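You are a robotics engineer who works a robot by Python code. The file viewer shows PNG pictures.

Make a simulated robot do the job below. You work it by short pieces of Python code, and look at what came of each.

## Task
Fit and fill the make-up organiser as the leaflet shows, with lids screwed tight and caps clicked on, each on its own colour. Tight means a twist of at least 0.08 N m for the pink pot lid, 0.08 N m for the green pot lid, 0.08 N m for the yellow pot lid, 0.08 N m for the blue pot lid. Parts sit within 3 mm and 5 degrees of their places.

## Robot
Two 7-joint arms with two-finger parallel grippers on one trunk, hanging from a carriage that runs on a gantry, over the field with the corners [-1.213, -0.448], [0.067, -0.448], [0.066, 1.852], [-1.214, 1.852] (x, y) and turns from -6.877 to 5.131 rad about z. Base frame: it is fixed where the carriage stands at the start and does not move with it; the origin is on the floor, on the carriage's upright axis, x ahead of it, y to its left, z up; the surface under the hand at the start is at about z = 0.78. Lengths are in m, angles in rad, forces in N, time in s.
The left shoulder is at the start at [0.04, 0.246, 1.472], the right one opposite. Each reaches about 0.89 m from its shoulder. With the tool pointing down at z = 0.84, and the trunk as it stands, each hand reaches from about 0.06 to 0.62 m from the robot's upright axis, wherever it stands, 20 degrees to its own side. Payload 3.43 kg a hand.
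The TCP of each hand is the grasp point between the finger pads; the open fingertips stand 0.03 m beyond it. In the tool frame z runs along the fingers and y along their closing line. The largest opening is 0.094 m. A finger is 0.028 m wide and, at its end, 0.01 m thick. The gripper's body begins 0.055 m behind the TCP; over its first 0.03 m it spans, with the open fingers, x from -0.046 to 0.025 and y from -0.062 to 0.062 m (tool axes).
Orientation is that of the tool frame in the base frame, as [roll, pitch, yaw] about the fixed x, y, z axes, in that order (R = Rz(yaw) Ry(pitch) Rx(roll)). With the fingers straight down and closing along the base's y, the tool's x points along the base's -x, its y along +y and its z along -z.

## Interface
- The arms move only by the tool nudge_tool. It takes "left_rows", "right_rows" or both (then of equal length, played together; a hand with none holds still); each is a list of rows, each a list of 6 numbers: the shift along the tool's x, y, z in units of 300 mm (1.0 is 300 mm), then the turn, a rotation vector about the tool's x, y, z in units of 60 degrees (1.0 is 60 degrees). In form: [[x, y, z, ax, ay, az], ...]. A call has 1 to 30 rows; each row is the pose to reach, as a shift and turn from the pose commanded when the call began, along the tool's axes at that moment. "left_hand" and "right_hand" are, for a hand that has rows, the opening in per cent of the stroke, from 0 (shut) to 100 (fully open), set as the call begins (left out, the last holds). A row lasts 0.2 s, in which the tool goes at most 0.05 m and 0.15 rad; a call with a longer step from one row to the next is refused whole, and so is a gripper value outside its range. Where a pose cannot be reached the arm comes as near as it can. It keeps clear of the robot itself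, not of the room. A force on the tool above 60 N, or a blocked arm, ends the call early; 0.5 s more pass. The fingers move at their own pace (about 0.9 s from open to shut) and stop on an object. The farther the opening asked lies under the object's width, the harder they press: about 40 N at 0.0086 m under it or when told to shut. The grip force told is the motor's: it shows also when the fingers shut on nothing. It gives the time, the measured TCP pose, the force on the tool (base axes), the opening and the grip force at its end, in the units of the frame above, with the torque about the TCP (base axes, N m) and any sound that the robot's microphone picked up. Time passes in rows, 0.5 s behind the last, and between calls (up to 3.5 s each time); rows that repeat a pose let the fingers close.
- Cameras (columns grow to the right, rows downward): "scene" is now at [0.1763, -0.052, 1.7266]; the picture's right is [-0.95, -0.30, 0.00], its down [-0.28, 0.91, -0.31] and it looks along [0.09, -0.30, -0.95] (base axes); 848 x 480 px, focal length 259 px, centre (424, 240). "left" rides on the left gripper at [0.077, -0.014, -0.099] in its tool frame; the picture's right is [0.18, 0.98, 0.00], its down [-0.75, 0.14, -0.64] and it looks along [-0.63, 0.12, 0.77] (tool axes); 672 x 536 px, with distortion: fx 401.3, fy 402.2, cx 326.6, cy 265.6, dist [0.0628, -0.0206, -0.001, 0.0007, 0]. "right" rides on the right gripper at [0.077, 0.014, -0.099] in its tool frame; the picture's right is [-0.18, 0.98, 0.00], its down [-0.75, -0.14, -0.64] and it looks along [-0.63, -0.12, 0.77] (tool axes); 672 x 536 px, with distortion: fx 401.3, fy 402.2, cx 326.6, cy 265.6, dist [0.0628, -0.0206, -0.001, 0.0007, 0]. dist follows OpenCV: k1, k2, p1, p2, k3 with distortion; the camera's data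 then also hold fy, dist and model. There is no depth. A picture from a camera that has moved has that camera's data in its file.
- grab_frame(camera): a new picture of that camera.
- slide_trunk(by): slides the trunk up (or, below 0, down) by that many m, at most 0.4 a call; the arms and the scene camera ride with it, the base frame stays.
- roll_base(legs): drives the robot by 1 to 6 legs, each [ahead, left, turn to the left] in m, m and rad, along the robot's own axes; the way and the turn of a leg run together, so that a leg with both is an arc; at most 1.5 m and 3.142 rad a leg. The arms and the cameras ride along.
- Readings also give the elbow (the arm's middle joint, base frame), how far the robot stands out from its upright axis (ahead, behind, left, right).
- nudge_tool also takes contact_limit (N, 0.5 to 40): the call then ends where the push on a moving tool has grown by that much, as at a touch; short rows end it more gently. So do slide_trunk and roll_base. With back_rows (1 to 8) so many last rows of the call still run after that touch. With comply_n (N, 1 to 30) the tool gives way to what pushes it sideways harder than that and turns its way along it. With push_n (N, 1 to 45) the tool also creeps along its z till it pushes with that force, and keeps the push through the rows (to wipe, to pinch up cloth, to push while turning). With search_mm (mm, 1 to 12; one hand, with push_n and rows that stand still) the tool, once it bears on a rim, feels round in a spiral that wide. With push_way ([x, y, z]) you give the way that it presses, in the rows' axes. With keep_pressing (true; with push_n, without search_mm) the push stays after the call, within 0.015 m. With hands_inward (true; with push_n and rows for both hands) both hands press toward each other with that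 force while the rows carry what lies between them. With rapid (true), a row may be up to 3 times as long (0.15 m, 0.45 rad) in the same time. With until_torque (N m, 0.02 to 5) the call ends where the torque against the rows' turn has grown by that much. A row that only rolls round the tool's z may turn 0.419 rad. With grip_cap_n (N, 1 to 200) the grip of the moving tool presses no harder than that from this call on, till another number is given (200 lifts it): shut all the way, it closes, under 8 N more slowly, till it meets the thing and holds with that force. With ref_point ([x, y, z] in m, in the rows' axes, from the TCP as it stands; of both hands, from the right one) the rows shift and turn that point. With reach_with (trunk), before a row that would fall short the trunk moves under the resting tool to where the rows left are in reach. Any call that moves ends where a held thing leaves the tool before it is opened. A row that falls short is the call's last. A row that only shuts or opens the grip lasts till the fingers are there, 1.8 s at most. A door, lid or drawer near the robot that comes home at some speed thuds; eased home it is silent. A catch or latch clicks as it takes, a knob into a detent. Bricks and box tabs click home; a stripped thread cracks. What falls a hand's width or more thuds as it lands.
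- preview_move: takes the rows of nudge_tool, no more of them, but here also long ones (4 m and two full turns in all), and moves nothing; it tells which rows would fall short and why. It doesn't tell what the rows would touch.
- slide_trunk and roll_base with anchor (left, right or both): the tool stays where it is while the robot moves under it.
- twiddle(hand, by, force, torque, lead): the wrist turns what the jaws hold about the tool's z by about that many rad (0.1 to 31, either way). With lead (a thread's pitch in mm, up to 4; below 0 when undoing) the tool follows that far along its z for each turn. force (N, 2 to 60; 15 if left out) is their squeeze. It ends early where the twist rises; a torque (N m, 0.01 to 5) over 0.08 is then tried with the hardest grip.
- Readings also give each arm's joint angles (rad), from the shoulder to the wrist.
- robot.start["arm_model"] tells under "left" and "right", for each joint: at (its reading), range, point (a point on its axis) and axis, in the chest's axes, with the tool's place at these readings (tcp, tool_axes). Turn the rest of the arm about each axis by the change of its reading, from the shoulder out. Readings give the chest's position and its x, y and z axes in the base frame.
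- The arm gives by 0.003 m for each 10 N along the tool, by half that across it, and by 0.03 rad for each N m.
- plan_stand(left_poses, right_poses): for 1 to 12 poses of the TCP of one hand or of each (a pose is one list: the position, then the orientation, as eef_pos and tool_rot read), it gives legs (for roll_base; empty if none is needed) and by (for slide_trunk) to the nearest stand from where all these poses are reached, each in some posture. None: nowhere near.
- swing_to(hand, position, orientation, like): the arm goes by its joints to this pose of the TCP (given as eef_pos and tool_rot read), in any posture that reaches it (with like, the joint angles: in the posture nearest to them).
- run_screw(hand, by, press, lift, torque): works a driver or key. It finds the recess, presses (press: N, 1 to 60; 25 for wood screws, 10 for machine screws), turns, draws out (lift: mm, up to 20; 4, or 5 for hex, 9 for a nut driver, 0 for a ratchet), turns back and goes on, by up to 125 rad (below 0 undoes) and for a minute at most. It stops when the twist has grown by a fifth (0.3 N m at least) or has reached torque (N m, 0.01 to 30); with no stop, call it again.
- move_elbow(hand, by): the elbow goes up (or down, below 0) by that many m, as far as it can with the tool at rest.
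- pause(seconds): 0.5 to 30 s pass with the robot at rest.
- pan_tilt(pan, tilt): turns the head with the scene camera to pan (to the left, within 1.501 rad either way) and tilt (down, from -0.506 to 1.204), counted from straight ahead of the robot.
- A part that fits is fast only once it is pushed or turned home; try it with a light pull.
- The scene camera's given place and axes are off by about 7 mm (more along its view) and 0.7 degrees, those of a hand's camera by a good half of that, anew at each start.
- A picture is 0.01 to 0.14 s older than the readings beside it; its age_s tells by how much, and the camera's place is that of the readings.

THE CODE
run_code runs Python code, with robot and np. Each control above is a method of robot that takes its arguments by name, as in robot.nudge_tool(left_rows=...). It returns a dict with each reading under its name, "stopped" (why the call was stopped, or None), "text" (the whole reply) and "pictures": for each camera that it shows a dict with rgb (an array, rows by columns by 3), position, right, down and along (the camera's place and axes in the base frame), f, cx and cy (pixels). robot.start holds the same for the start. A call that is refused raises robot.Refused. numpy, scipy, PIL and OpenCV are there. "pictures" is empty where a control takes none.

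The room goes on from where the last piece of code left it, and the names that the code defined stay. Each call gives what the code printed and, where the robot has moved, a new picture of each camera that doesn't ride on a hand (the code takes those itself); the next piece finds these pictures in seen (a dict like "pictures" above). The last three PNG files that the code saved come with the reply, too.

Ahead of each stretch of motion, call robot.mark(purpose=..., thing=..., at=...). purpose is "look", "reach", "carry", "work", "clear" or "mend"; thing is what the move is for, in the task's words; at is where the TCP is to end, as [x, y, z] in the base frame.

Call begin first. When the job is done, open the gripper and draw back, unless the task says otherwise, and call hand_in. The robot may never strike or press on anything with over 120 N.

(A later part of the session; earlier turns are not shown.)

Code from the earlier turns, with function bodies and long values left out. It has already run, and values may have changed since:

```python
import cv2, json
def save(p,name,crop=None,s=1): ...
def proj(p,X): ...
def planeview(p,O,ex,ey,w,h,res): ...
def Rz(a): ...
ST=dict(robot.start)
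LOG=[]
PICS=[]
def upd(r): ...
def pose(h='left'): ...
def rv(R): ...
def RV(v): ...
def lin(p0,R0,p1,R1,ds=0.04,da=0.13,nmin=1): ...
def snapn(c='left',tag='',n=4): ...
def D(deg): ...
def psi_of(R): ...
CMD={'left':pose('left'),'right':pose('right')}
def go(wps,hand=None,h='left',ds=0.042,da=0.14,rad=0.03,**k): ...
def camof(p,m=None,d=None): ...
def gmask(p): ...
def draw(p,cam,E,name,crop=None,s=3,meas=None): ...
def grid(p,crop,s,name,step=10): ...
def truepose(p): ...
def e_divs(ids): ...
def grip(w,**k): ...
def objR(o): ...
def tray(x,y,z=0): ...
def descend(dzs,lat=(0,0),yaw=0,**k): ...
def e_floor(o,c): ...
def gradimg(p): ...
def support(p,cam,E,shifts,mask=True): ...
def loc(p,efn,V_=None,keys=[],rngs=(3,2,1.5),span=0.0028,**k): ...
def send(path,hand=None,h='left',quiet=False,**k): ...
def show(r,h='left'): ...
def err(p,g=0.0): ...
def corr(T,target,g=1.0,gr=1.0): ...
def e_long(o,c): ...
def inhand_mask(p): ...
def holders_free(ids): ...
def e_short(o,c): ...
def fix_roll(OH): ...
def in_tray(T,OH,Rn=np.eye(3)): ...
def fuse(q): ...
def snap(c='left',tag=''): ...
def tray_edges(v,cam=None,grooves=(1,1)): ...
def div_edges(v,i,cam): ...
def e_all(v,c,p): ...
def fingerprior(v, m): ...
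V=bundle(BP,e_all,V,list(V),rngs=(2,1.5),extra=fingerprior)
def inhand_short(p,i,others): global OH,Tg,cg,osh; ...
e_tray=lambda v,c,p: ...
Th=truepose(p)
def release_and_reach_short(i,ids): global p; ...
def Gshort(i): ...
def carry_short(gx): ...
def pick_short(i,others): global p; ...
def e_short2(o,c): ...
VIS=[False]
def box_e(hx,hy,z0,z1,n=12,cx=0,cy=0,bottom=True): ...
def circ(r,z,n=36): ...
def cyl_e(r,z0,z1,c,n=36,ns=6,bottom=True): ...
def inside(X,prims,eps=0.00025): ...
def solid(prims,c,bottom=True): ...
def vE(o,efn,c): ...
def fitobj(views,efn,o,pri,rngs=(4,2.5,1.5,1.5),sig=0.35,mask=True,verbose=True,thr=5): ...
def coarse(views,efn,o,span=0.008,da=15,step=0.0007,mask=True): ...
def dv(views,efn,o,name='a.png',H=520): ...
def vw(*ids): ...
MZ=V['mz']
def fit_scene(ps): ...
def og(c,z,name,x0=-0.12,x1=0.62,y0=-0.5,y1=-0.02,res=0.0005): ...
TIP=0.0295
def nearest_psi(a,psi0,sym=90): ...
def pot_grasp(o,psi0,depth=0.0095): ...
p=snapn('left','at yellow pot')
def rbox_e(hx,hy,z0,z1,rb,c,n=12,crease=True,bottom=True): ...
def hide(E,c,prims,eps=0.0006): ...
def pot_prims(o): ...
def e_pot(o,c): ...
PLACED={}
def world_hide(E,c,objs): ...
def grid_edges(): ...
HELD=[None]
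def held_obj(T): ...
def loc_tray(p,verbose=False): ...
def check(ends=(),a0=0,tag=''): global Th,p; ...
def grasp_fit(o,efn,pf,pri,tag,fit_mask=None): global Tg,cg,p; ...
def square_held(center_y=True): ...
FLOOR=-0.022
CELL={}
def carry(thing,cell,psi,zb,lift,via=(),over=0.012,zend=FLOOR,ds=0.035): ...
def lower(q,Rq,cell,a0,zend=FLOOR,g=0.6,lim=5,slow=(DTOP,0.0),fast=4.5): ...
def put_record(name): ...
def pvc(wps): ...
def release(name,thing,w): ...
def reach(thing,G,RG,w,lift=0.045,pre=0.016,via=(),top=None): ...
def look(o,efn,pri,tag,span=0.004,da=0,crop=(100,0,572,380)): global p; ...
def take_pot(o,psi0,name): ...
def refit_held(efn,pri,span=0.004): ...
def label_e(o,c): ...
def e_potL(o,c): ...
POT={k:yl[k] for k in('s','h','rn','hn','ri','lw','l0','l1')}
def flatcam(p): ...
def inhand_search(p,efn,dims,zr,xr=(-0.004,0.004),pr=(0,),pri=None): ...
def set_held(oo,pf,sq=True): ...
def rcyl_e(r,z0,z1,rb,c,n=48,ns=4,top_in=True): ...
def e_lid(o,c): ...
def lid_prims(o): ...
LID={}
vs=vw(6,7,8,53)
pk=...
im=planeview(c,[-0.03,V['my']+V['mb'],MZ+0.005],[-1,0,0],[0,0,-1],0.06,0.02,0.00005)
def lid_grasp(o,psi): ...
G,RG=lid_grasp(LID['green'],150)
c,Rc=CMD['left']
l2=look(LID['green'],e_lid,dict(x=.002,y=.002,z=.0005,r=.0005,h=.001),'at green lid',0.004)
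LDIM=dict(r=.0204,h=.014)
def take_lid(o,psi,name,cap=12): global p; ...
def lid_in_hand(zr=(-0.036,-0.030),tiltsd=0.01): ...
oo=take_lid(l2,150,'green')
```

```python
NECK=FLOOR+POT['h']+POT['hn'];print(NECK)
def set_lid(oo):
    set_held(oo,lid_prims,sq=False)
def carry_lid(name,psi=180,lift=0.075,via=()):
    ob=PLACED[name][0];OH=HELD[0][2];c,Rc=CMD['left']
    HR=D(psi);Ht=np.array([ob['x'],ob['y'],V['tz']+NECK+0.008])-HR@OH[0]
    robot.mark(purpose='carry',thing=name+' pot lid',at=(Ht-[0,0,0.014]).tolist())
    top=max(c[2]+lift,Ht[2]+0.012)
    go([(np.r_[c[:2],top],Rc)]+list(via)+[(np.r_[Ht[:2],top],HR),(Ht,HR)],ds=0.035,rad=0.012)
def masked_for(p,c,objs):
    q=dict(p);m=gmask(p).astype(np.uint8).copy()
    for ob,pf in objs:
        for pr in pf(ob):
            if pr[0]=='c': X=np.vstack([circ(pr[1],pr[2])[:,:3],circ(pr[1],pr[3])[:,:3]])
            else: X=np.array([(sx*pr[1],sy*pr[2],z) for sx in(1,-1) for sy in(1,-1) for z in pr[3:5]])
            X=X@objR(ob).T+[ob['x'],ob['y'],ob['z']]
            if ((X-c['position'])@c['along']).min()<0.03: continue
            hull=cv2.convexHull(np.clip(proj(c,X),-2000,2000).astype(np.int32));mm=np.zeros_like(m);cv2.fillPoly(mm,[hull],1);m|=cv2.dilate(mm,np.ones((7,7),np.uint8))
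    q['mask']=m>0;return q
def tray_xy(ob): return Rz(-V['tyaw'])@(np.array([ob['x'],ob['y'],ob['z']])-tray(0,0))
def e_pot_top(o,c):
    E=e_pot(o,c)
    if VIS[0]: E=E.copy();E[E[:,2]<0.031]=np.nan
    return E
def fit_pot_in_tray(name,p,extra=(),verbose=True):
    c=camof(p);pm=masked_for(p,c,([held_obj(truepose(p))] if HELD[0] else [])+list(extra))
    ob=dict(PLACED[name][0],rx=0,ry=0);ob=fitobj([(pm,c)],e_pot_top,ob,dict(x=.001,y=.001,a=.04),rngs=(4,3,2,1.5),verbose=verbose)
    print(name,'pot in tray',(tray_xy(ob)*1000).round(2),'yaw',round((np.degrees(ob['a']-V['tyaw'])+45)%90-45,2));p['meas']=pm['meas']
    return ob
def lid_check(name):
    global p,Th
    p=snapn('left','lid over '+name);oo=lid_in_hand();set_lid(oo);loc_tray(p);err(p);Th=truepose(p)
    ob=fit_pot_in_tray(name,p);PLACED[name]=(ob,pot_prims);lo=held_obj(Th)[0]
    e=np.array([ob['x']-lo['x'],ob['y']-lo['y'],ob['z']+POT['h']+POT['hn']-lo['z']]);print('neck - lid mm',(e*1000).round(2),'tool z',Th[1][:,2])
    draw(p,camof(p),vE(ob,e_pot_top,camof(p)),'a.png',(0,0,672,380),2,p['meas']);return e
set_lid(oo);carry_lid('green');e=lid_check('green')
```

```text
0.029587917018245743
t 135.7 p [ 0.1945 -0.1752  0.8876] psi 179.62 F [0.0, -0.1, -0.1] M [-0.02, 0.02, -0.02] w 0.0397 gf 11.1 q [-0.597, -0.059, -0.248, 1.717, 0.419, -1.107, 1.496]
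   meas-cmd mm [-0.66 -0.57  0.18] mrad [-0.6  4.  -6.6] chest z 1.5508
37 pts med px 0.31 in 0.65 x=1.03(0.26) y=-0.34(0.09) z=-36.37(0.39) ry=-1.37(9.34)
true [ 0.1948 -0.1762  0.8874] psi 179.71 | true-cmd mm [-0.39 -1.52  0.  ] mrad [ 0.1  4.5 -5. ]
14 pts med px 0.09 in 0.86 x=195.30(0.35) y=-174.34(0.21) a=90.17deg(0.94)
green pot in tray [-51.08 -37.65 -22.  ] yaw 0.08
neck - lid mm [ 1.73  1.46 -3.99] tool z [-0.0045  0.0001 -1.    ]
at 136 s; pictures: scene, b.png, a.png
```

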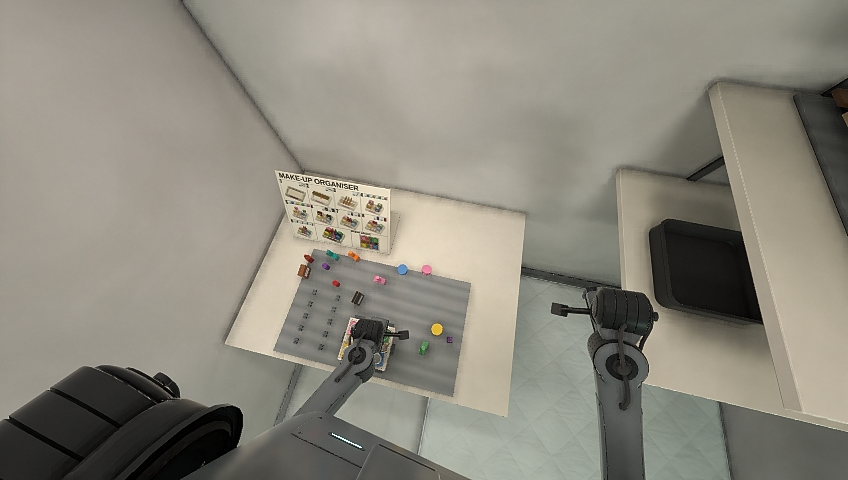

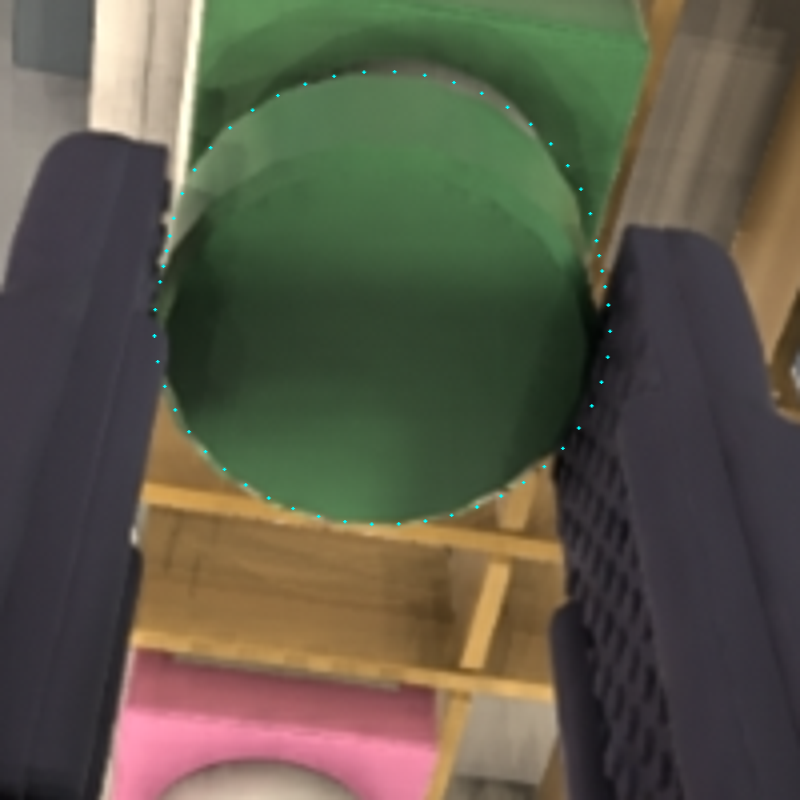

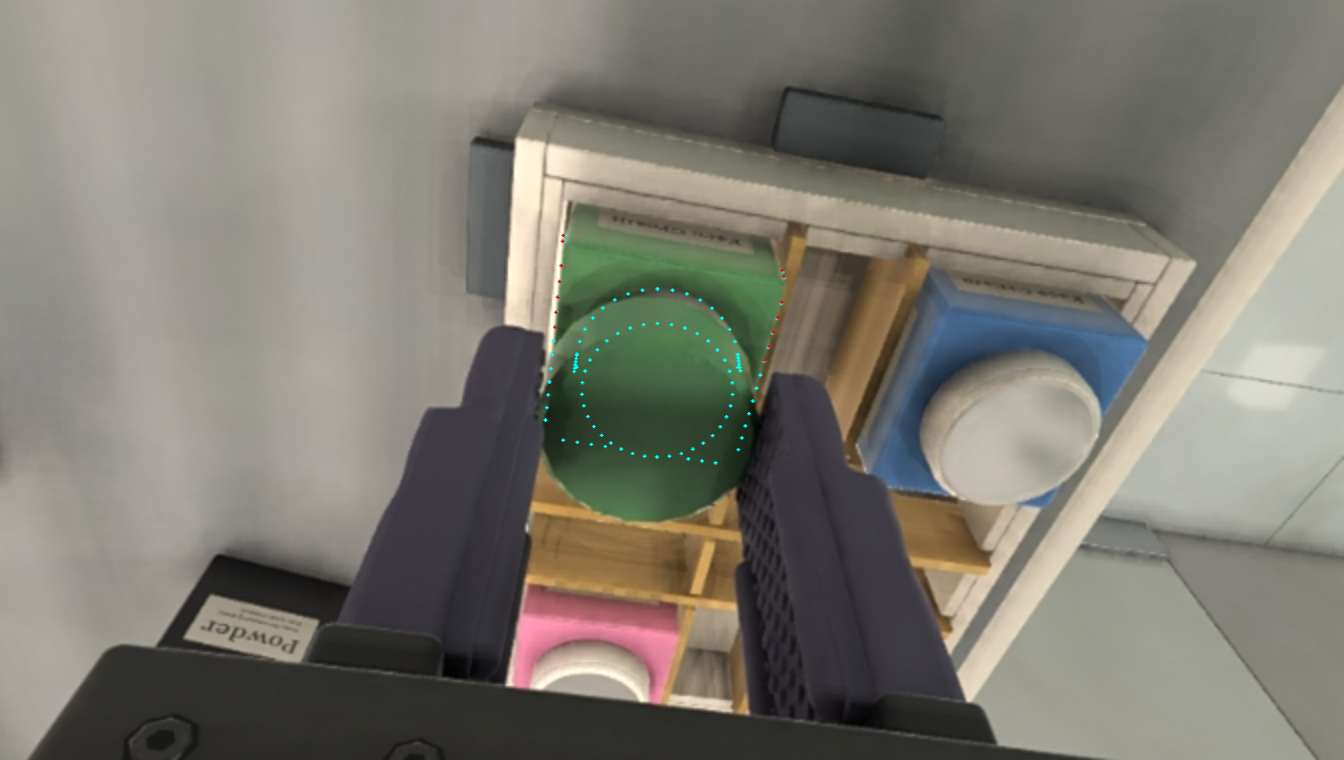

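```python
oo=lid_in_hand((-0.042,-0.032),0.03)
for z0 in(-0.036,-0.038,-0.040):
    c_=flatcam(p);fitobj([(p,c_)],e_lid,dict(oo,z=z0,x=(0.0 if z0<-0.037 else .001)+(z0+.038)*0.55,ry=0),dict(x=.002,y=.001,z=.002,ry=.01),rngs=(2,1.5,1.5))
a=PICS[-2]['rgb'].copy();b=p['rgb'].copy()
g_=lambda im:(255*(im/255.)**0.6).astype(np.uint8)
save(np.hstack([grid(g_(a),(255,130,400,285),5,None),grid(g_(b),(255,130,400,285),5,None)]),'a.png')
print([ (l['t'],l['chest position'][2]) for l in LOG[-14:]])
```

```text
45 pts med px 0.29 in 0.73 x=-0.59(0.28) y=-0.01(0.09) z=-38.73(0.38) ry=23.44(19.94)
38 pts med px 0.29 in 0.68 x=2.60(0.24) y=0.41(0.10) z=-34.93(0.36) ry=3.00(9.42)
47 pts med px 0.34 in 0.68 x=-0.16(0.23) y=0.20(0.10) z=-38.07(0.36) ry=1.06(9.33)
47 pts med px 0.33 in 0.72 x=-0.31(0.22) y=0.18(0.09) z=-38.33(0.34) ry=2.33(9.31)
[(108.2, 1.5537), (111.6, 1.5528), (115.1, 1.5528), (115.9, 1.5528), (119.0, 1.5528), (119.7, 1.5528), (121.0, 1.5528), (123.9, 1.5531), (126.9, 1.553), (127.9, 1.5531), (130.6, 1.5531), (131.5, 1.5532), (133.2, 1.5532), (135.7, 1.5508)]
at 136 s; pictures: b.png, a.png
```

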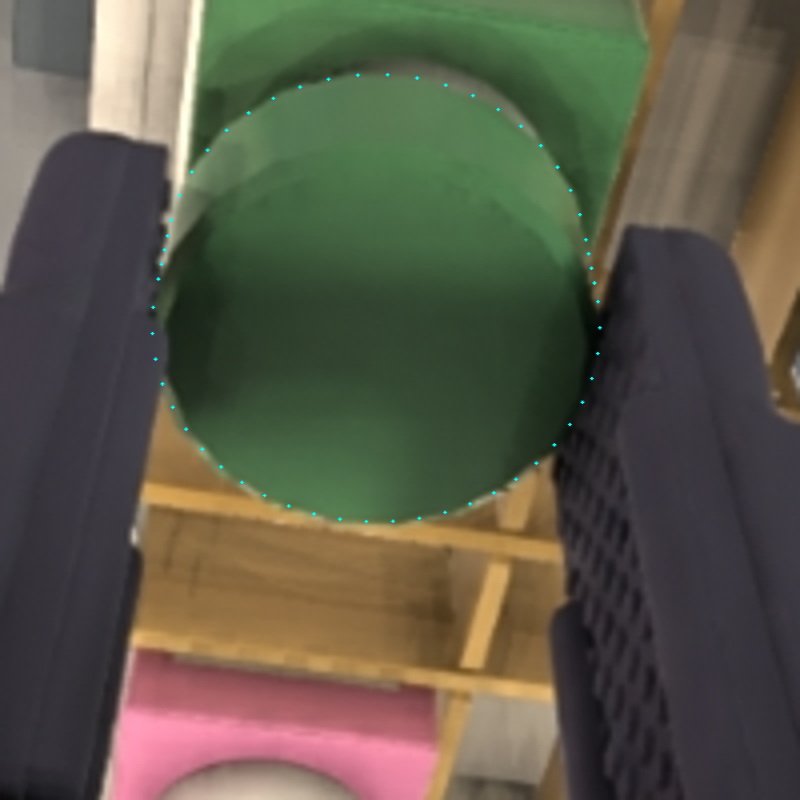

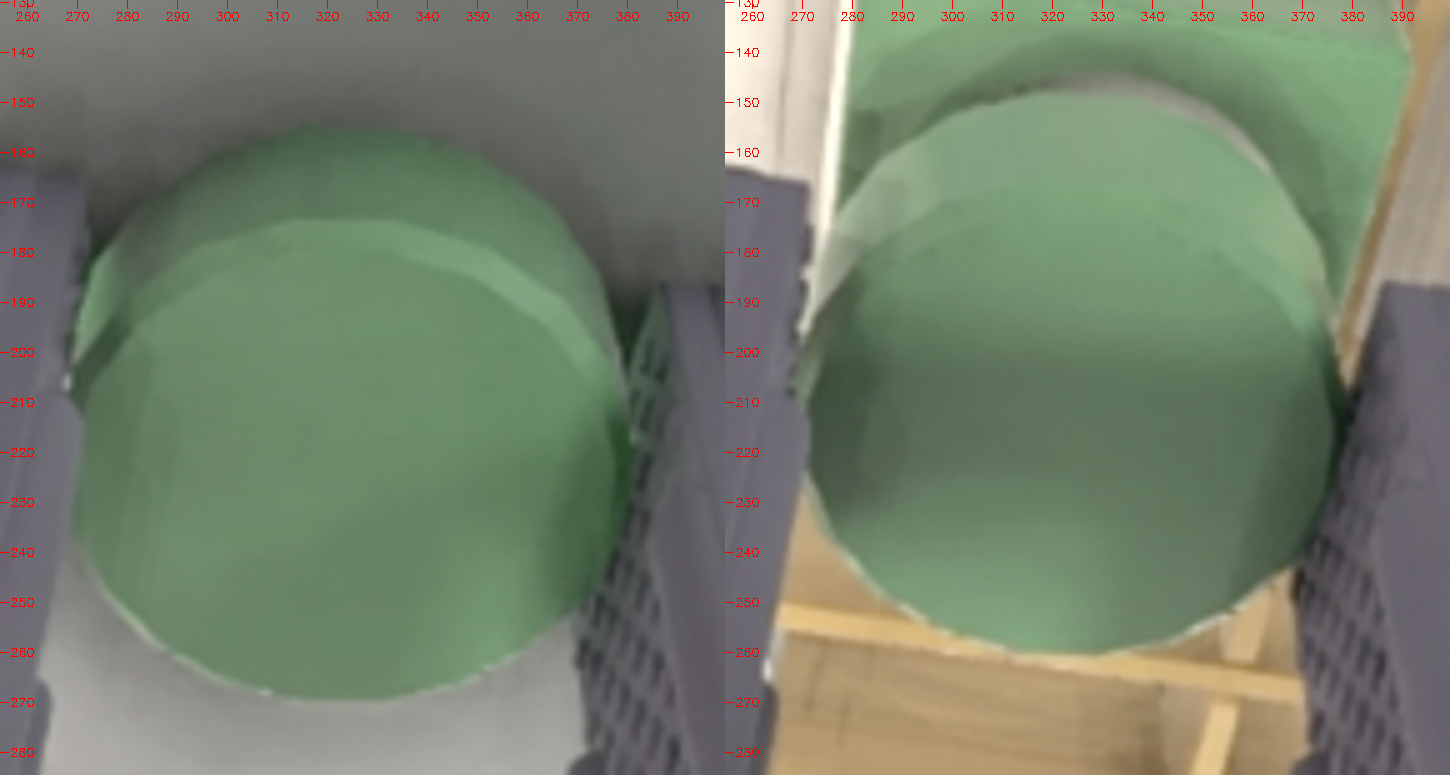

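```python
oo.update(x=-0.0001,y=0.0001,z=-0.0382,ry=0.002);set_lid(oo)
def lid_err(name):
    ob=PLACED[name][0];lo=held_obj(Th)[0]
    e=np.array([ob['x']-lo['x'],ob['y']-lo['y'],ob['z']+POT['h']+POT['hn']-lo['z']]);print('neck - lid mm',(e*1000).round(2),'tool z',Th[1][:,2]);return e
e=lid_err('green')
def set_on(e,lim=4,g=0.75):
    c,Rc=CMD['left'];gap=-e[2]*1000;dz=[0.0 if gap<3 else gap-2.5];z=dz[0]
    while z<gap+14: z+=1.3;dz.append(z)
    Rc2=RV(0.4*np.cross(Th[1][:,2],[0,0,-1]))@Rc
    return send([(c+[g*e[0],g*e[1],-d*1e-3],Rc2) for d in dz],contact_limit=lim)
set_on(e)
p=snapn('left','lid on green');loc_tray(p);err(p);Th=truepose(p);e=lid_err('green');lid_in_hand((-0.042,-0.032),0.03)
save(p,'a.png',(0,0,672,380),2)
```

```text
neck - lid mm [ 0.61  1.91 -2.16] tool z [-0.0045  0.0001 -1.    ]
t 138.3 p [ 0.1956 -0.1733  0.8771] psi 179.62 F [-0.4, 1.3, 0.6] M [0.04, -0.01, 0.0] w 0.0397 gf 11.5 q [-0.59, -0.073, -0.227, 1.681, 0.393, -1.079, 1.499]
   >> ["stopped in row 11 (left hand): the force on the tool changed by as much as was asked; the commanded pose now lies on the row's line, as far along as the tool got"]
   meas-cmd mm [-0.02 -0.1   0.08] mrad [-0.5  5.8 -6.6] chest z 1.5508
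true [ 0.1963 -0.1741  0.8772] psi 179.68 | true-cmd mm [ 0.64 -0.87  0.22] mrad [ 0.4  5.7 -5.6]
neck - lid mm [-0.9  -0.19  8.02] tool z [-0.0038  0.0004 -1.    ]
48 pts med px 0.21 in 0.85 x=-0.45(0.26) y=0.08(0.08) z=-38.54(0.35) ry=10.57(17.07)
at 138 s; pictures: scene, b.png, a.png
```

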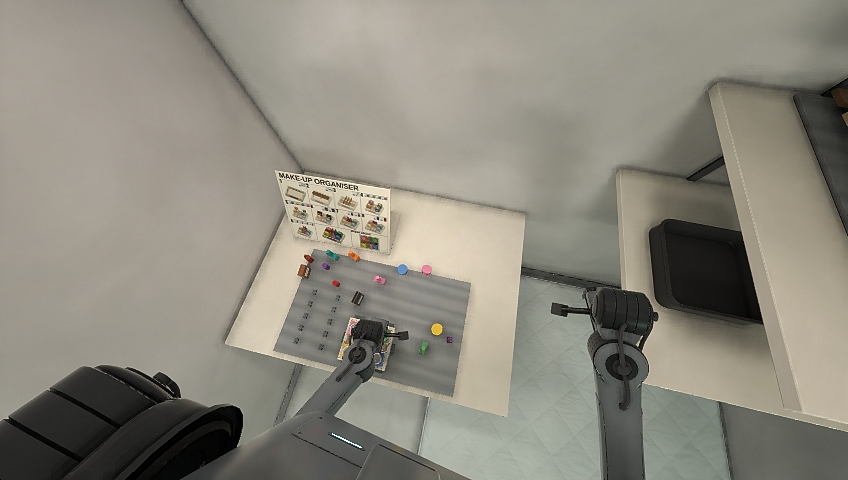

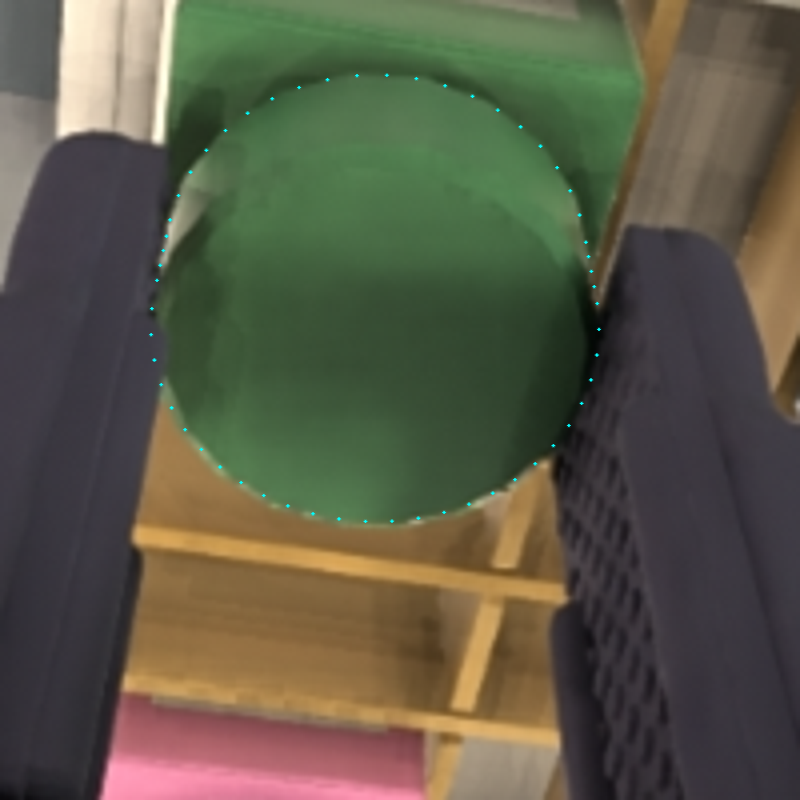

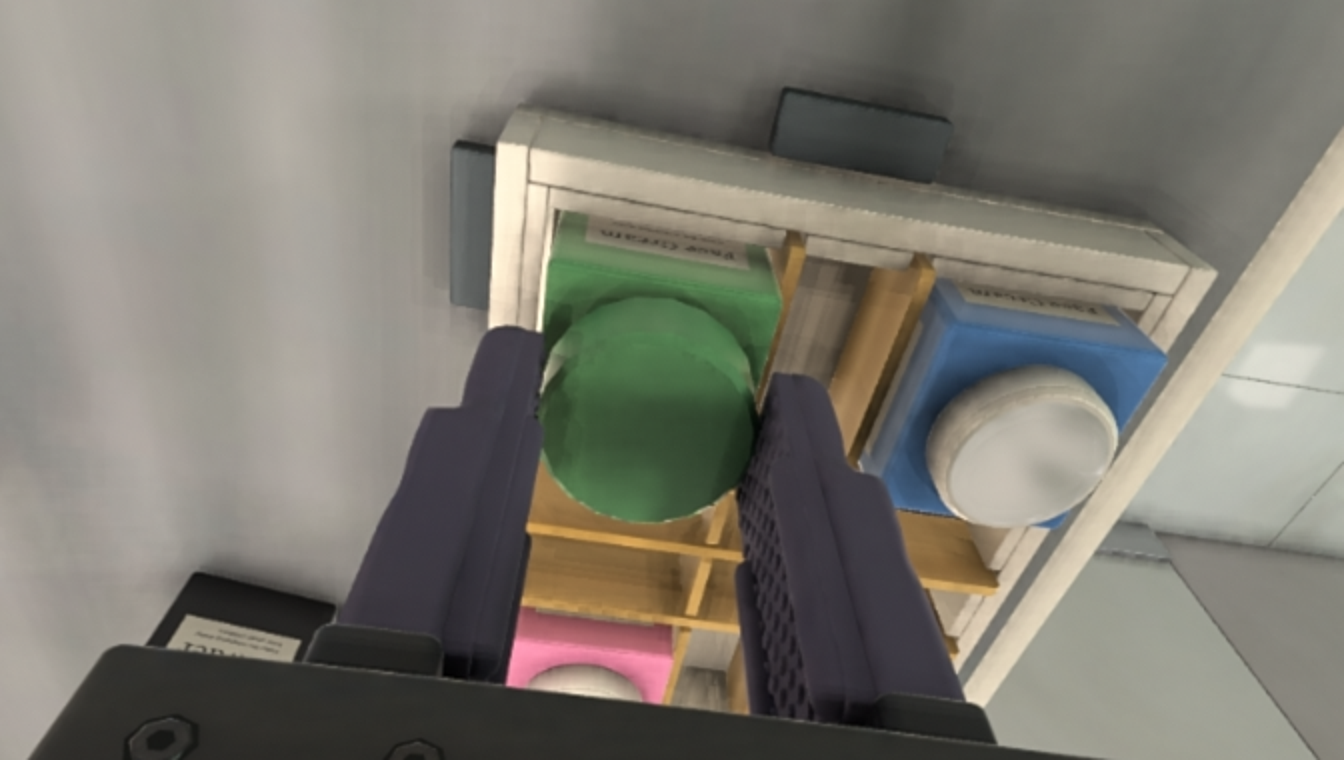

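```python
def twist(angs,push=4,tq=0.12,**k):
    c,Rc=CMD['left'];R0=pose()[1];z0=pose()[0][2]
    a=dict(left_rows=[[0,0,0,0,0,float(x/(np.pi/3))] for x in angs]);a.update(k)
    if push: a['push_n']=push
    if tq: a['until_torque']=tq
    r=upd(robot.nudge_tool(**a));pm,Rm=pose()
    if r.get('stopped'):
        cand=np.linspace(0,angs[-1],2000);d=np.array([np.linalg.norm(rv((Rc@Rz(x)).T@Rm)) for x in cand[::5]]);ang=cand[::5][d.argmin()]
    else: ang=angs[-1]
    dz=(pm[2]-c[2]) if push else 0
    CMD['left']=(c+Rc[:,2]*(-dz),Rc@Rz(ang));show(r);print('   turned %.2f rad, dz %.2f mm'%(ang,(pm[2]-z0)*1000),[l for l in r['text'].split('\n') if 'allow' in l]);return r,ang
robot.mark(purpose='work',thing='green pot lid',at=(CMD['left'][0]-[0,0,0.003]).tolist())
r,ang=twist(np.cumsum([0.1,0.2]+[0.3]*10+[0.2]))
p=snapn('left','green turning');loc_tray(p);err(p);Th=truepose(p);e=lid_err('green');save(p,'a.png',(0,0,672,380),2)
```

```text
t 141.3 p [ 0.1965 -0.1724  0.8766] psi -20.74 F [-1.2, -0.8, 2.5] M [0.0, 0.01, 0.04] w 0.0397 gf 11.2 q [0.005, 0.651, -1.105, 1.663, -0.536, -0.997, -0.145]
   turned 3.50 rad, dz -0.50 mm ["left joints allow a turn about the tool's z of: [4.014, -3.665]"]
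true [ 0.1966 -0.1741  0.8755] psi -20.61 | true-cmd mm [ 0.98 -0.92 -1.05] mrad [ 0.4  6.4 -1.3]
neck - lid mm [-1.06 -0.36  9.72] tool z [-0.0045  0.0004 -1.    ]
at 141 s; pictures: scene, a.png
```

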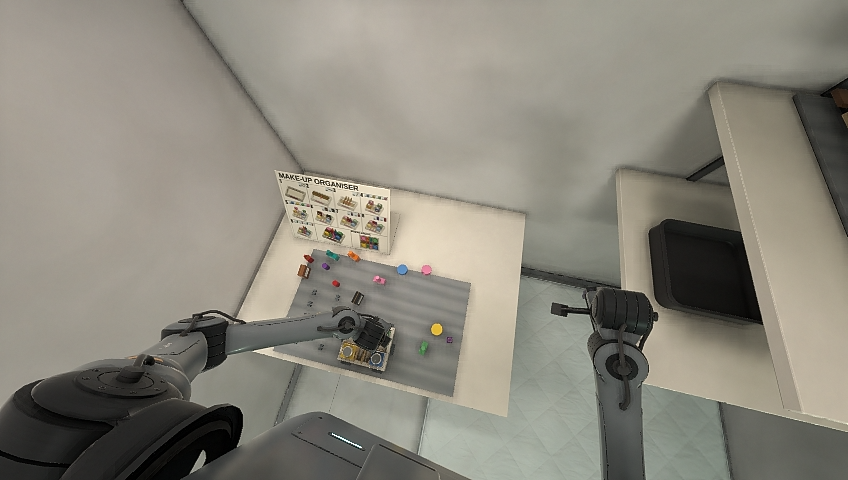

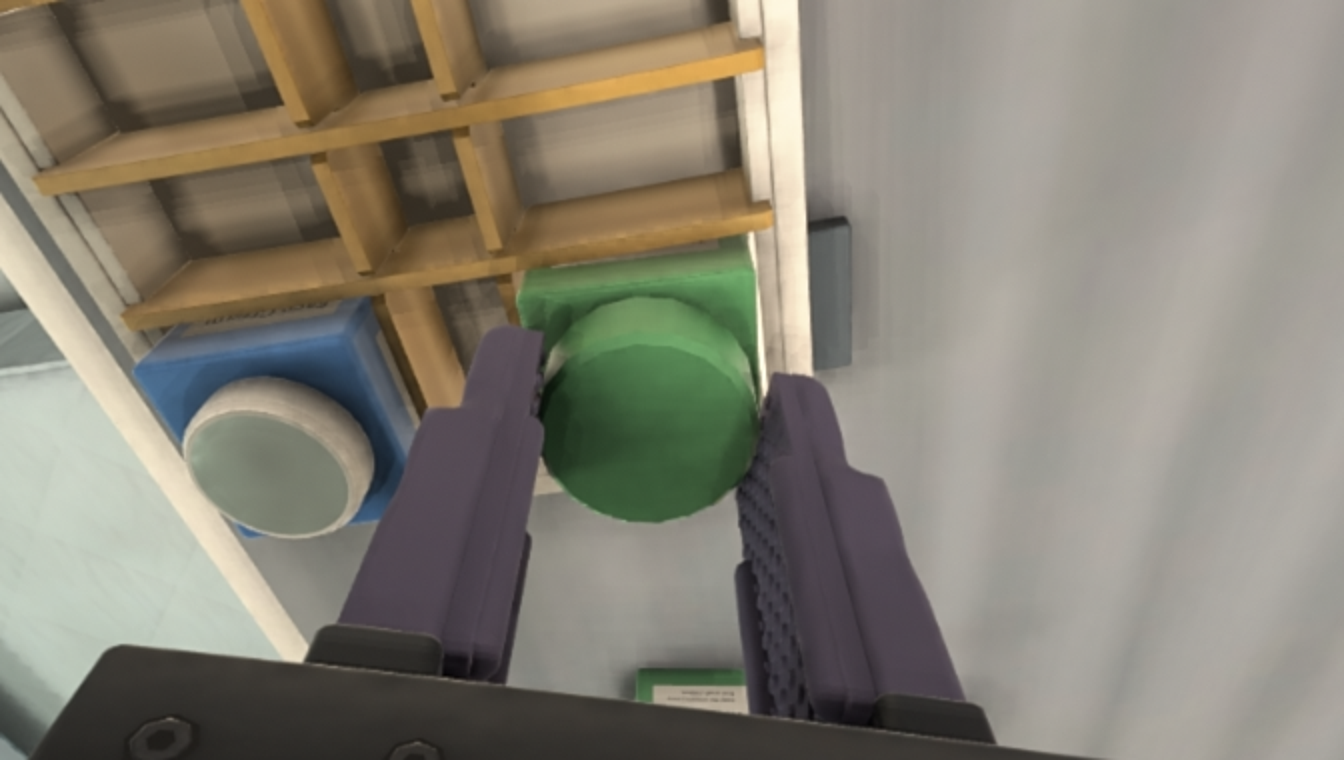

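```python
r,ang=twist(np.cumsum([0.1]+[0.14]*24),tq=0.13)
p=snapn('left','green tight');loc_tray(p);err(p);Th=truepose(p);e=lid_err('green');ob=fit_pot_in_tray('green',p)
draw(p,camof(p),vE(ob,e_pot_top,camof(p)),'a.png',(0,0,672,380),2,p['meas']);
```

```text
t 146.7 p [ 0.1974 -0.1738  0.8734] psi 141.12 F [-1.7, 0.5, 3.2] M [0.02, 0.12, -0.03] w 0.0397 gf 10.9 q [0.874, 0.461, -2.306, 1.658, -0.51, -0.691, -2.639]
   turned 3.46 rad, dz -3.20 mm ["left joints allow a turn about the tool's z of: [0.524, -6.283]"]
true [ 0.1967 -0.1741  0.8739] psi 141.44 | true-cmd mm [ 1.1  -0.88  0.49] mrad [-0.2  0.8  3.9]
neck - lid mm [-1.47 -0.11 11.38] tool z [ 0.0011 -0.0002 -1.    ]
Traceback (most recent call last):
  File "code85", line 3, in <module>
    p=snapn('left','green tight');loc_tray(p);err(p);Th=truepose(p);e=lid_err('green');ob=fit_pot_in_tray('green',p)
                                                                                          ~~~~~~~~~~~~~~~^^^^^^^^^^^
  File "code81", line 28, in fit_pot_in_tray
    ob=dict(PLACED[name][0],rx=0,ry=0);ob=fitobj([(pm,c)],e_pot_top,ob,dict(x=.001,y=.001,a=.04),rngs=(4,3,2,1.5),verbose=verbose)
                                          ~~~~~~^^^^^^^^^^^^^^^^^^^^^^^^^^^^^^^^^^^^^^^^^^^^^^^^^^^^^^^^^^^^^^^^^^^^^^^^^^^^^^^^^^
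  File "code55", line 45, in fitobj
    r=res(x);J=np.stack([(res(x+1e-6*np.eye(len(x))[j])-r)/1e-6 for j in range(len(x))],1)
  File "code55", line 43, in res
    def res(x): return np.concatenate([((proj(c,objE(ob(x),efn,c)[ok,:3])-q)*n).sum(1)*w/sig for (p,c),(q,n,ok,w) in zip(views,ME) if ok.any()])
                       ~~~~~~~~~~~~~~^^^^^^^^^^^^^^^^^^^^^^^^^^^^^^^^^^^^^^^^^^^^^^^^^^^^^^^^^^^^^^^^^^^^^^^^^^^^^^^^^^^^^^^^^^^^^^^^^^^^^^^^^^^
ValueError: need at least one array to concatenate
at 147 s; pictures: scene
```

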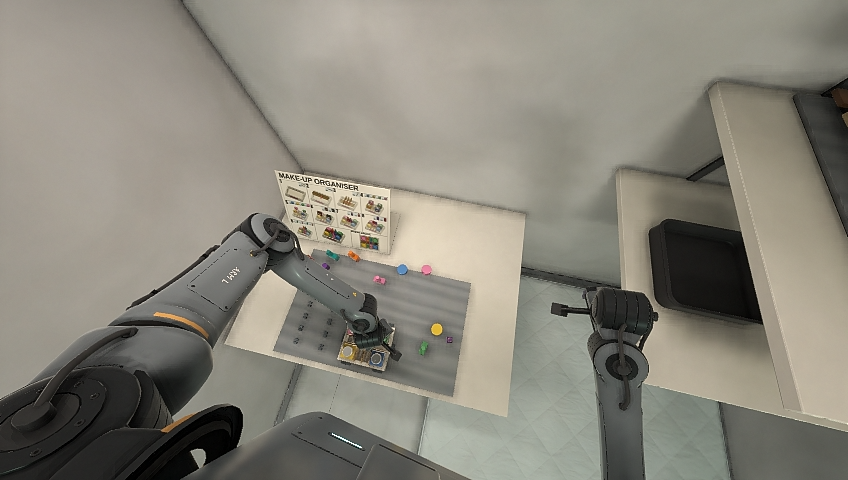

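```python
save(p,'b.png',(0,0,672,380),2)
grip(0.050,quiet=True)
r,ang=twist(-np.cumsum([0.2]+[0.4]*13+[0.15]),push=0,tq=0)
p=snapn('left','green regrip');HELDbak=HELD[0];loc_tray(p);err(p);Th=truepose(p)
save(p,'a.png',(0,0,672,380),2)
```

```text
t 151.8 p [ 0.1963 -0.1733  0.873 ] psi 99.52 F [0.4, 0.1, -0.4] M [0.03, 0.01, -0.02] w 0.0495 gf 0.0 q [-0.478, 0.288, -0.48, 1.676, -0.026, -1.126, 0.876]
   turned -5.55 rad, dz -1.60 mm ["left joints allow a turn about the tool's z of: [6.109, -1.396]"]
true [ 0.1968 -0.1738  0.8727] psi 99.60 | true-cmd mm [ 1.18 -0.59 -0.71] mrad [1.6 0.  6.8]
at 152 s; pictures: scene, b.png, a.png
```

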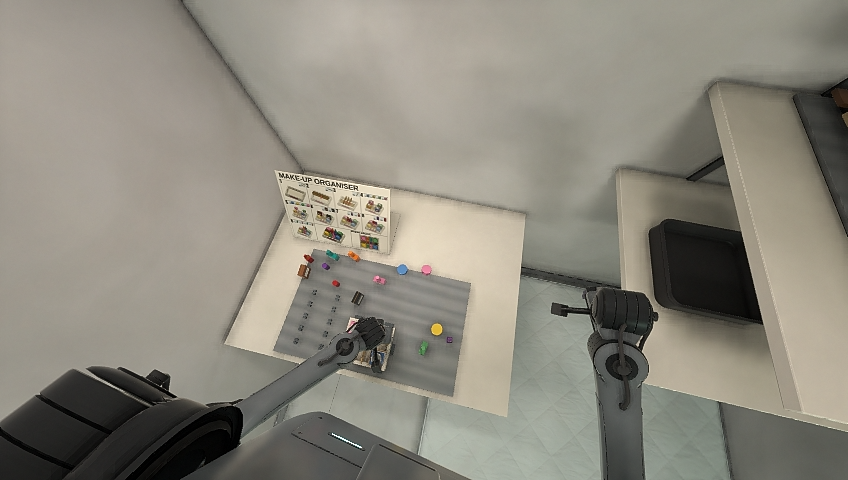

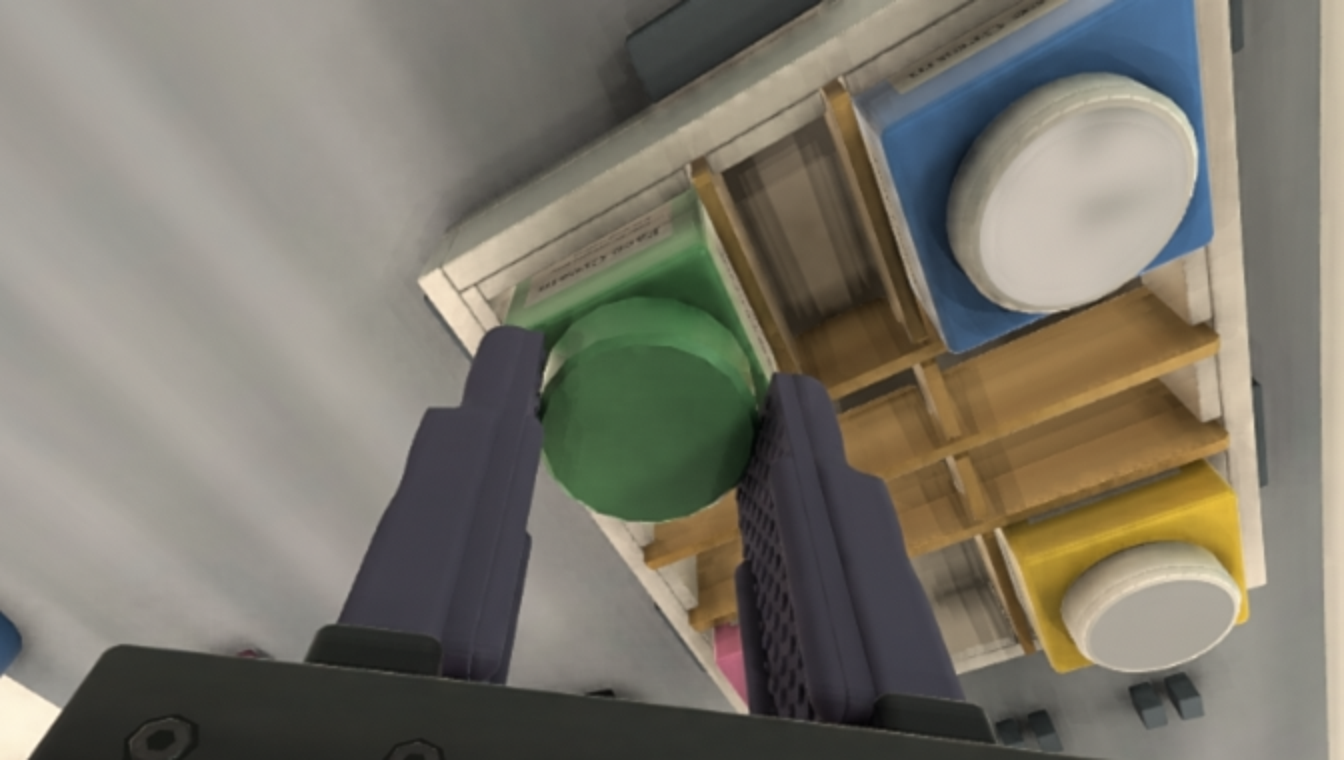

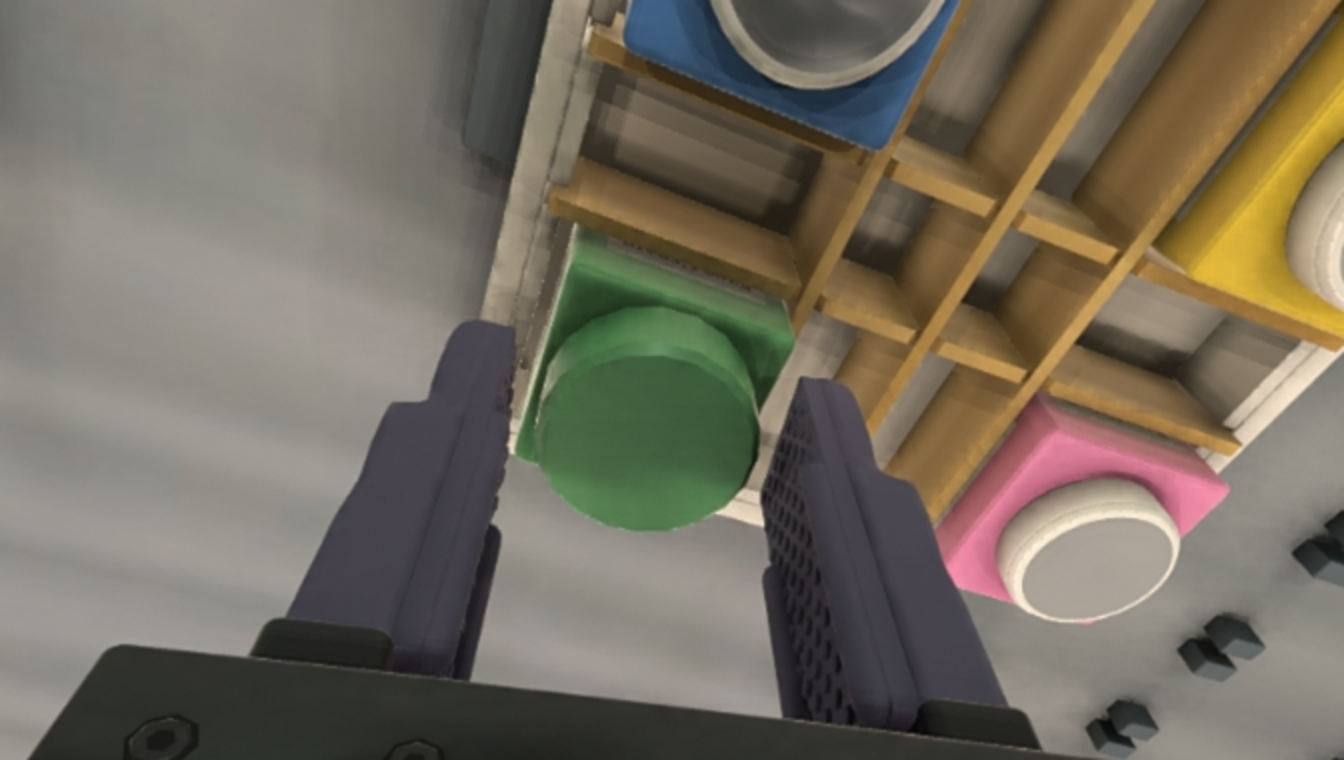

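```python
HELD[0]=None
def potlid_prims(o): return [('b',o['s'],o['s'],0,o['h']),('c',LDIM['r'],o['lz'],o['lz']+LDIM['h'])]
def e_potlid(o,c):
    B=rbox_e(o['s'],o['s'],0,o['h'],0.001,c,n=16,crease=True)
    Ld=rcyl_e(LDIM['r'],o['lz'],o['lz']+LDIM['h'],0.0012,c,top_in=False)
    if VIS[0]:
        B=hide(B,c,[('c',LDIM['r']+.0015,o['lz']-.002,o['lz']+LDIM['h']+.001)],0);B[B[:,2]<0.033]=np.nan
    return np.vstack([B,Ld])
def fit_potlid(name,p,a_list=(0,-2,-4,-6,2),lz=None):
    c=camof(p);ob=dict(PLACED[name][0],rx=0,ry=0);ob.setdefault('lz',0.041)
    if lz: ob['lz']=lz
    ob['a']=V['tyaw'];v=[(p,c)];a=np.arange(-0.0024,0.0025,0.0004);sh=np.array([(x,y,0) for x in a for y in a]);best=(-1,)
    for da in np.arange(-7,3.1,1):
        q_=dict(ob,a=V['tyaw']+np.radians(da));s=support(p,c,vE(q_,e_potlid,c),sh)
        if s.max()>best[0]: k=s.argmax();q_['x']+=sh[k,0];q_['y']+=sh[k,1];best=(s.max(),q_)
    ob=fitobj(v,e_potlid,best[1],dict(x=.001,y=.001,a=.03,lz=.002),rngs=(3,2,1.5,1.5),thr=3)
    print(name,'pot in tray',(tray_xy(ob)*1000).round(2),'cell',(np.array(CELL[name])*1000).round(1),'yaw',round((np.degrees(ob['a']-V['tyaw'])+45)%90-45,2))
    PLACED[name]=(ob,potlid_prims);draw(p,c,vE(ob,e_potlid,c),'a.png',(200,80,460,310),4,p['meas']);return ob
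ob=fit_potlid('green',p)
```

```text
91 pts med px 0.30 in 0.86 x=196.94(0.05) y=-174.51(0.07) a=0.28deg(0.25) lz=41.50(0.15)
green pot in tray [-49.44 -37.82 -22.  ] cell [-50.9 -38.2] yaw 0.19
at 152 s; pictures: a.png
```

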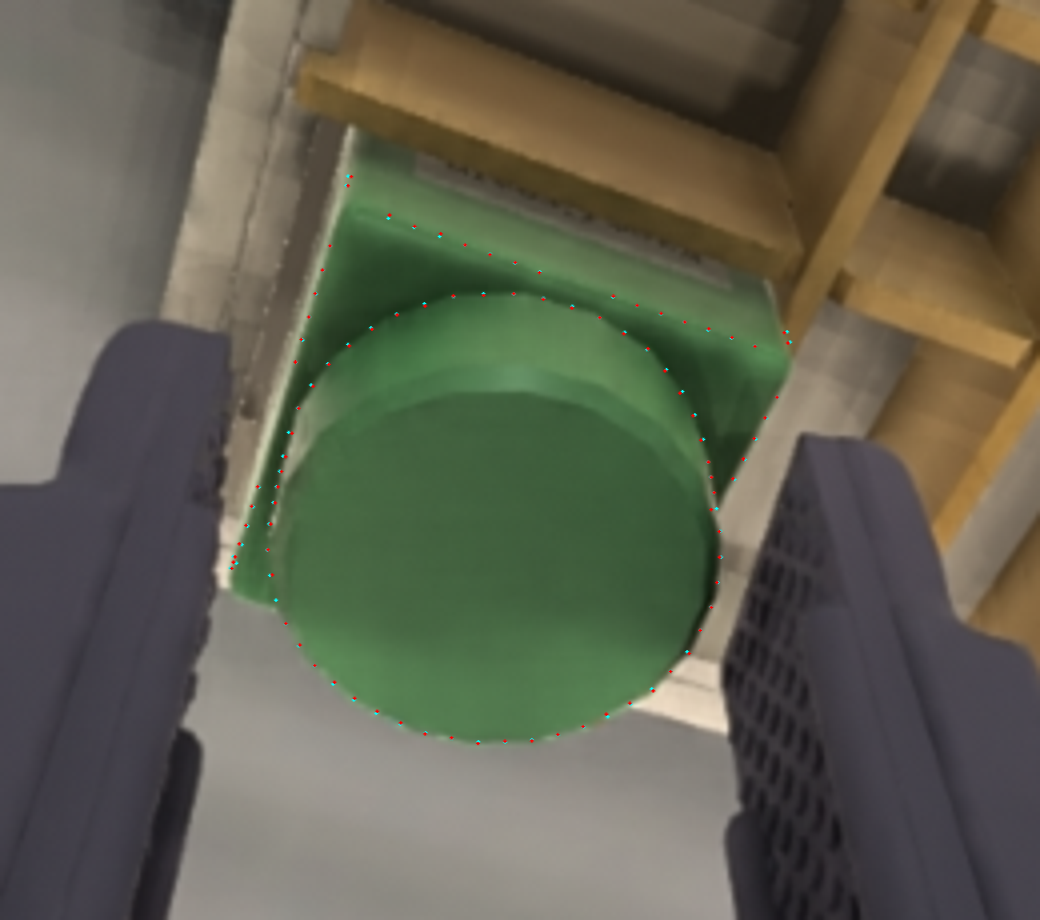

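```python
t_=tray(CELL['green'][0],CELL['green'][1],FLOOR+0.0415+0.004+TIP)
c,Rc=CMD['left'];send([(c+(t_-Th[0])*[0.7,0.7,1],Rc)],quiet=True)
grip(0,grip_cap_n=12)
r,ang=twist(np.cumsum([0.08]+[0.12]*26),tq=0.13)
p=snapn('left','green tight');loc_tray(p);err(p);Th=truepose(p);ob=fit_potlid('green',p,lz=0.0407)
```

```text
t 153.6 p [ 0.1947 -0.1734  0.8713] psi 99.29 F [0.3, -0.5, -0.1] M [-0.01, 0.01, -0.03] w 0.0395 gf 8.5 q [-0.471, 0.286, -0.489, 1.667, -0.019, -1.121, 0.873]
   meas-cmd mm [0.   0.56 0.1 ] mrad [1.1 1.4 1.4] chest z 1.5508
t 156.1 p [ 0.1946 -0.173   0.8702] psi 49.68 F [-0.5, 0.6, 0.7] M [0.0, 0.02, 0.01] w 0.0396 gf 9.2 q [-0.321, 0.471, -0.689, 1.656, -0.291, -1.089, 0.494]
   >> ['stopped in row 9 (left hand): the torque grew by the amount asked; the commanded pose is now the measured one']
   turned 0.86 rad, dz -1.10 mm ["left joints allow a turn about the tool's z of: [5.236, -2.269]"]
true [ 0.1966 -0.1738  0.8703] psi 49.74 | true-cmd mm [1.86 0.18 0.08] mrad [1.2 3.2 1. ]
59 pts med px 0.25 in 0.83 x=195.91(0.07) y=-174.27(0.09) a=-6.43deg(0.49) lz=40.57(0.17)
green pot in tray [-50.47 -37.58 -22.  ] cell [-50.9 -38.2] yaw -6.52
at 156 s; pictures: scene, a.png
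```

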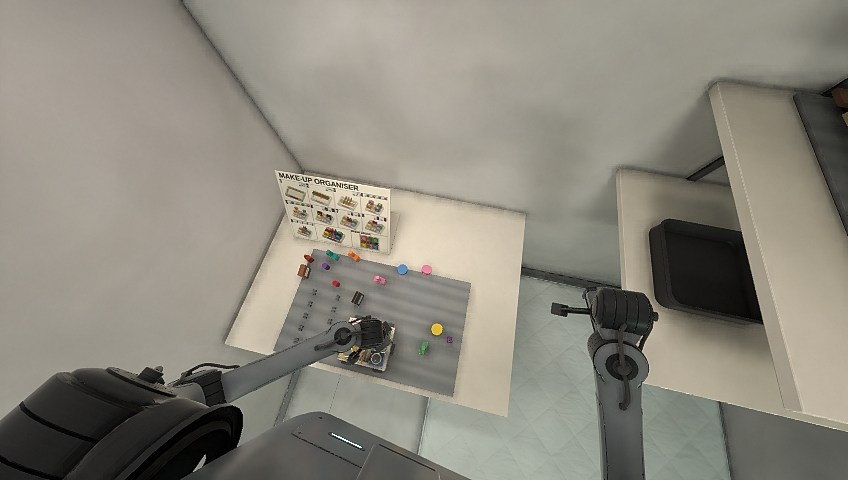

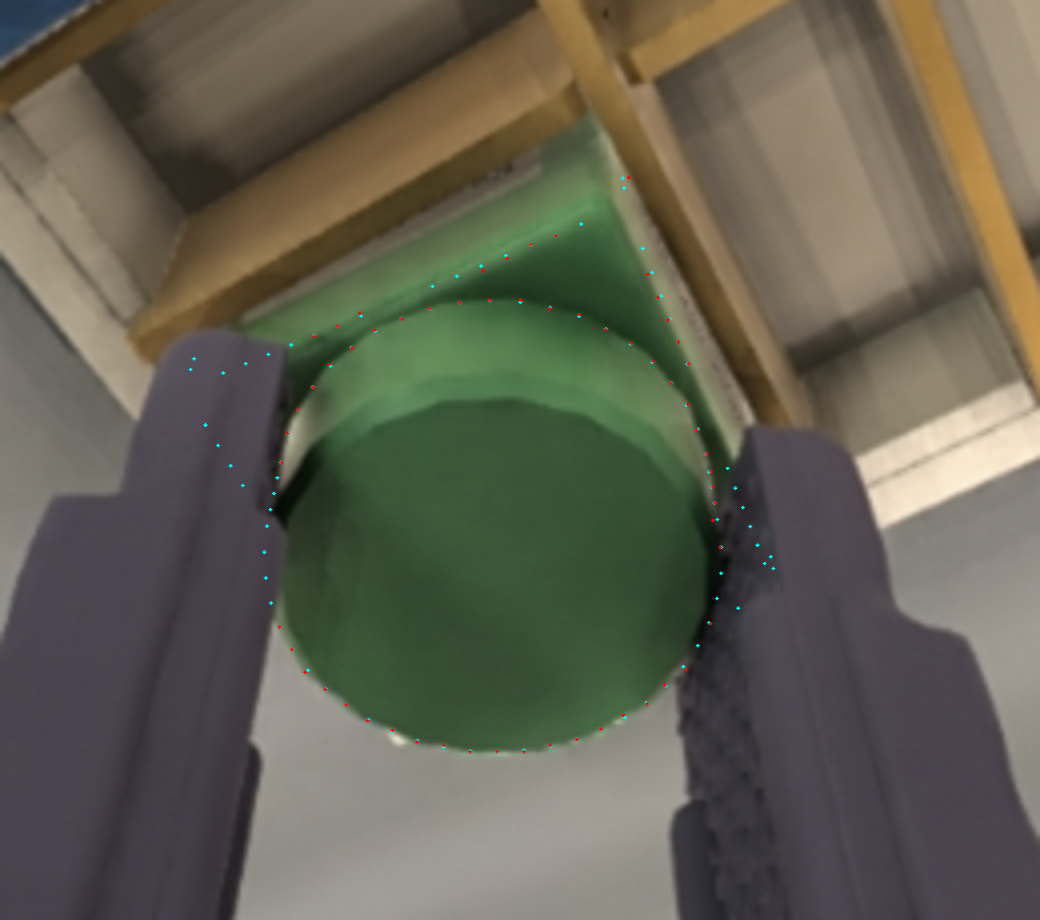

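```python
CMD['left']=(Th[0].copy(),Th[1].copy())
r,ang=twist(np.cumsum([0.015]*14),push=0,tq=0.17)
print(r['text'].split('\n')[4], ST['left_moment'])
p=snapn('left','green tight 2');loc_tray(p);err(p);T0=Th;Th=truepose(p);print('turned deg',psi_of(Th[1])-psi_of(T0[1]));ob=fit_potlid('green',p)
```

```text
t 159.5 p [ 0.1947 -0.173   0.8702] psi 42.00 F [-0.3, 0.1, -0.2] M [-0.01, -0.02, 0.04] w 0.0396 gf 9.2 q [-0.291, 0.496, -0.728, 1.655, -0.326, -1.08, 0.429]
   >> ['stopped in row 11 (left hand): the torque grew by the amount asked; the commanded pose is now the measured one']
   turned 0.13 rad, dz 0.00 mm ["left joints allow a turn about the tool's z of: [5.061, -2.443]"]
left_moment: [-0.01, -0.02, 0.04] [-0.01, -0.02, 0.04]
true [ 0.1967 -0.1738  0.8703] psi 42.05 | true-cmd mm [ 0.17  0.01 -0.02] mrad [-1.1  0.7  0.7]
turned deg -7.693920926591545
59 pts med px 0.25 in 0.92 x=195.84(0.08) y=-174.33(0.10) a=-5.58deg(0.31) lz=40.86(0.20)
green pot in tray [-50.53 -37.65 -22.  ] cell [-50.9 -38.2] yaw -5.67
at 160 s; pictures: scene, a.png
```

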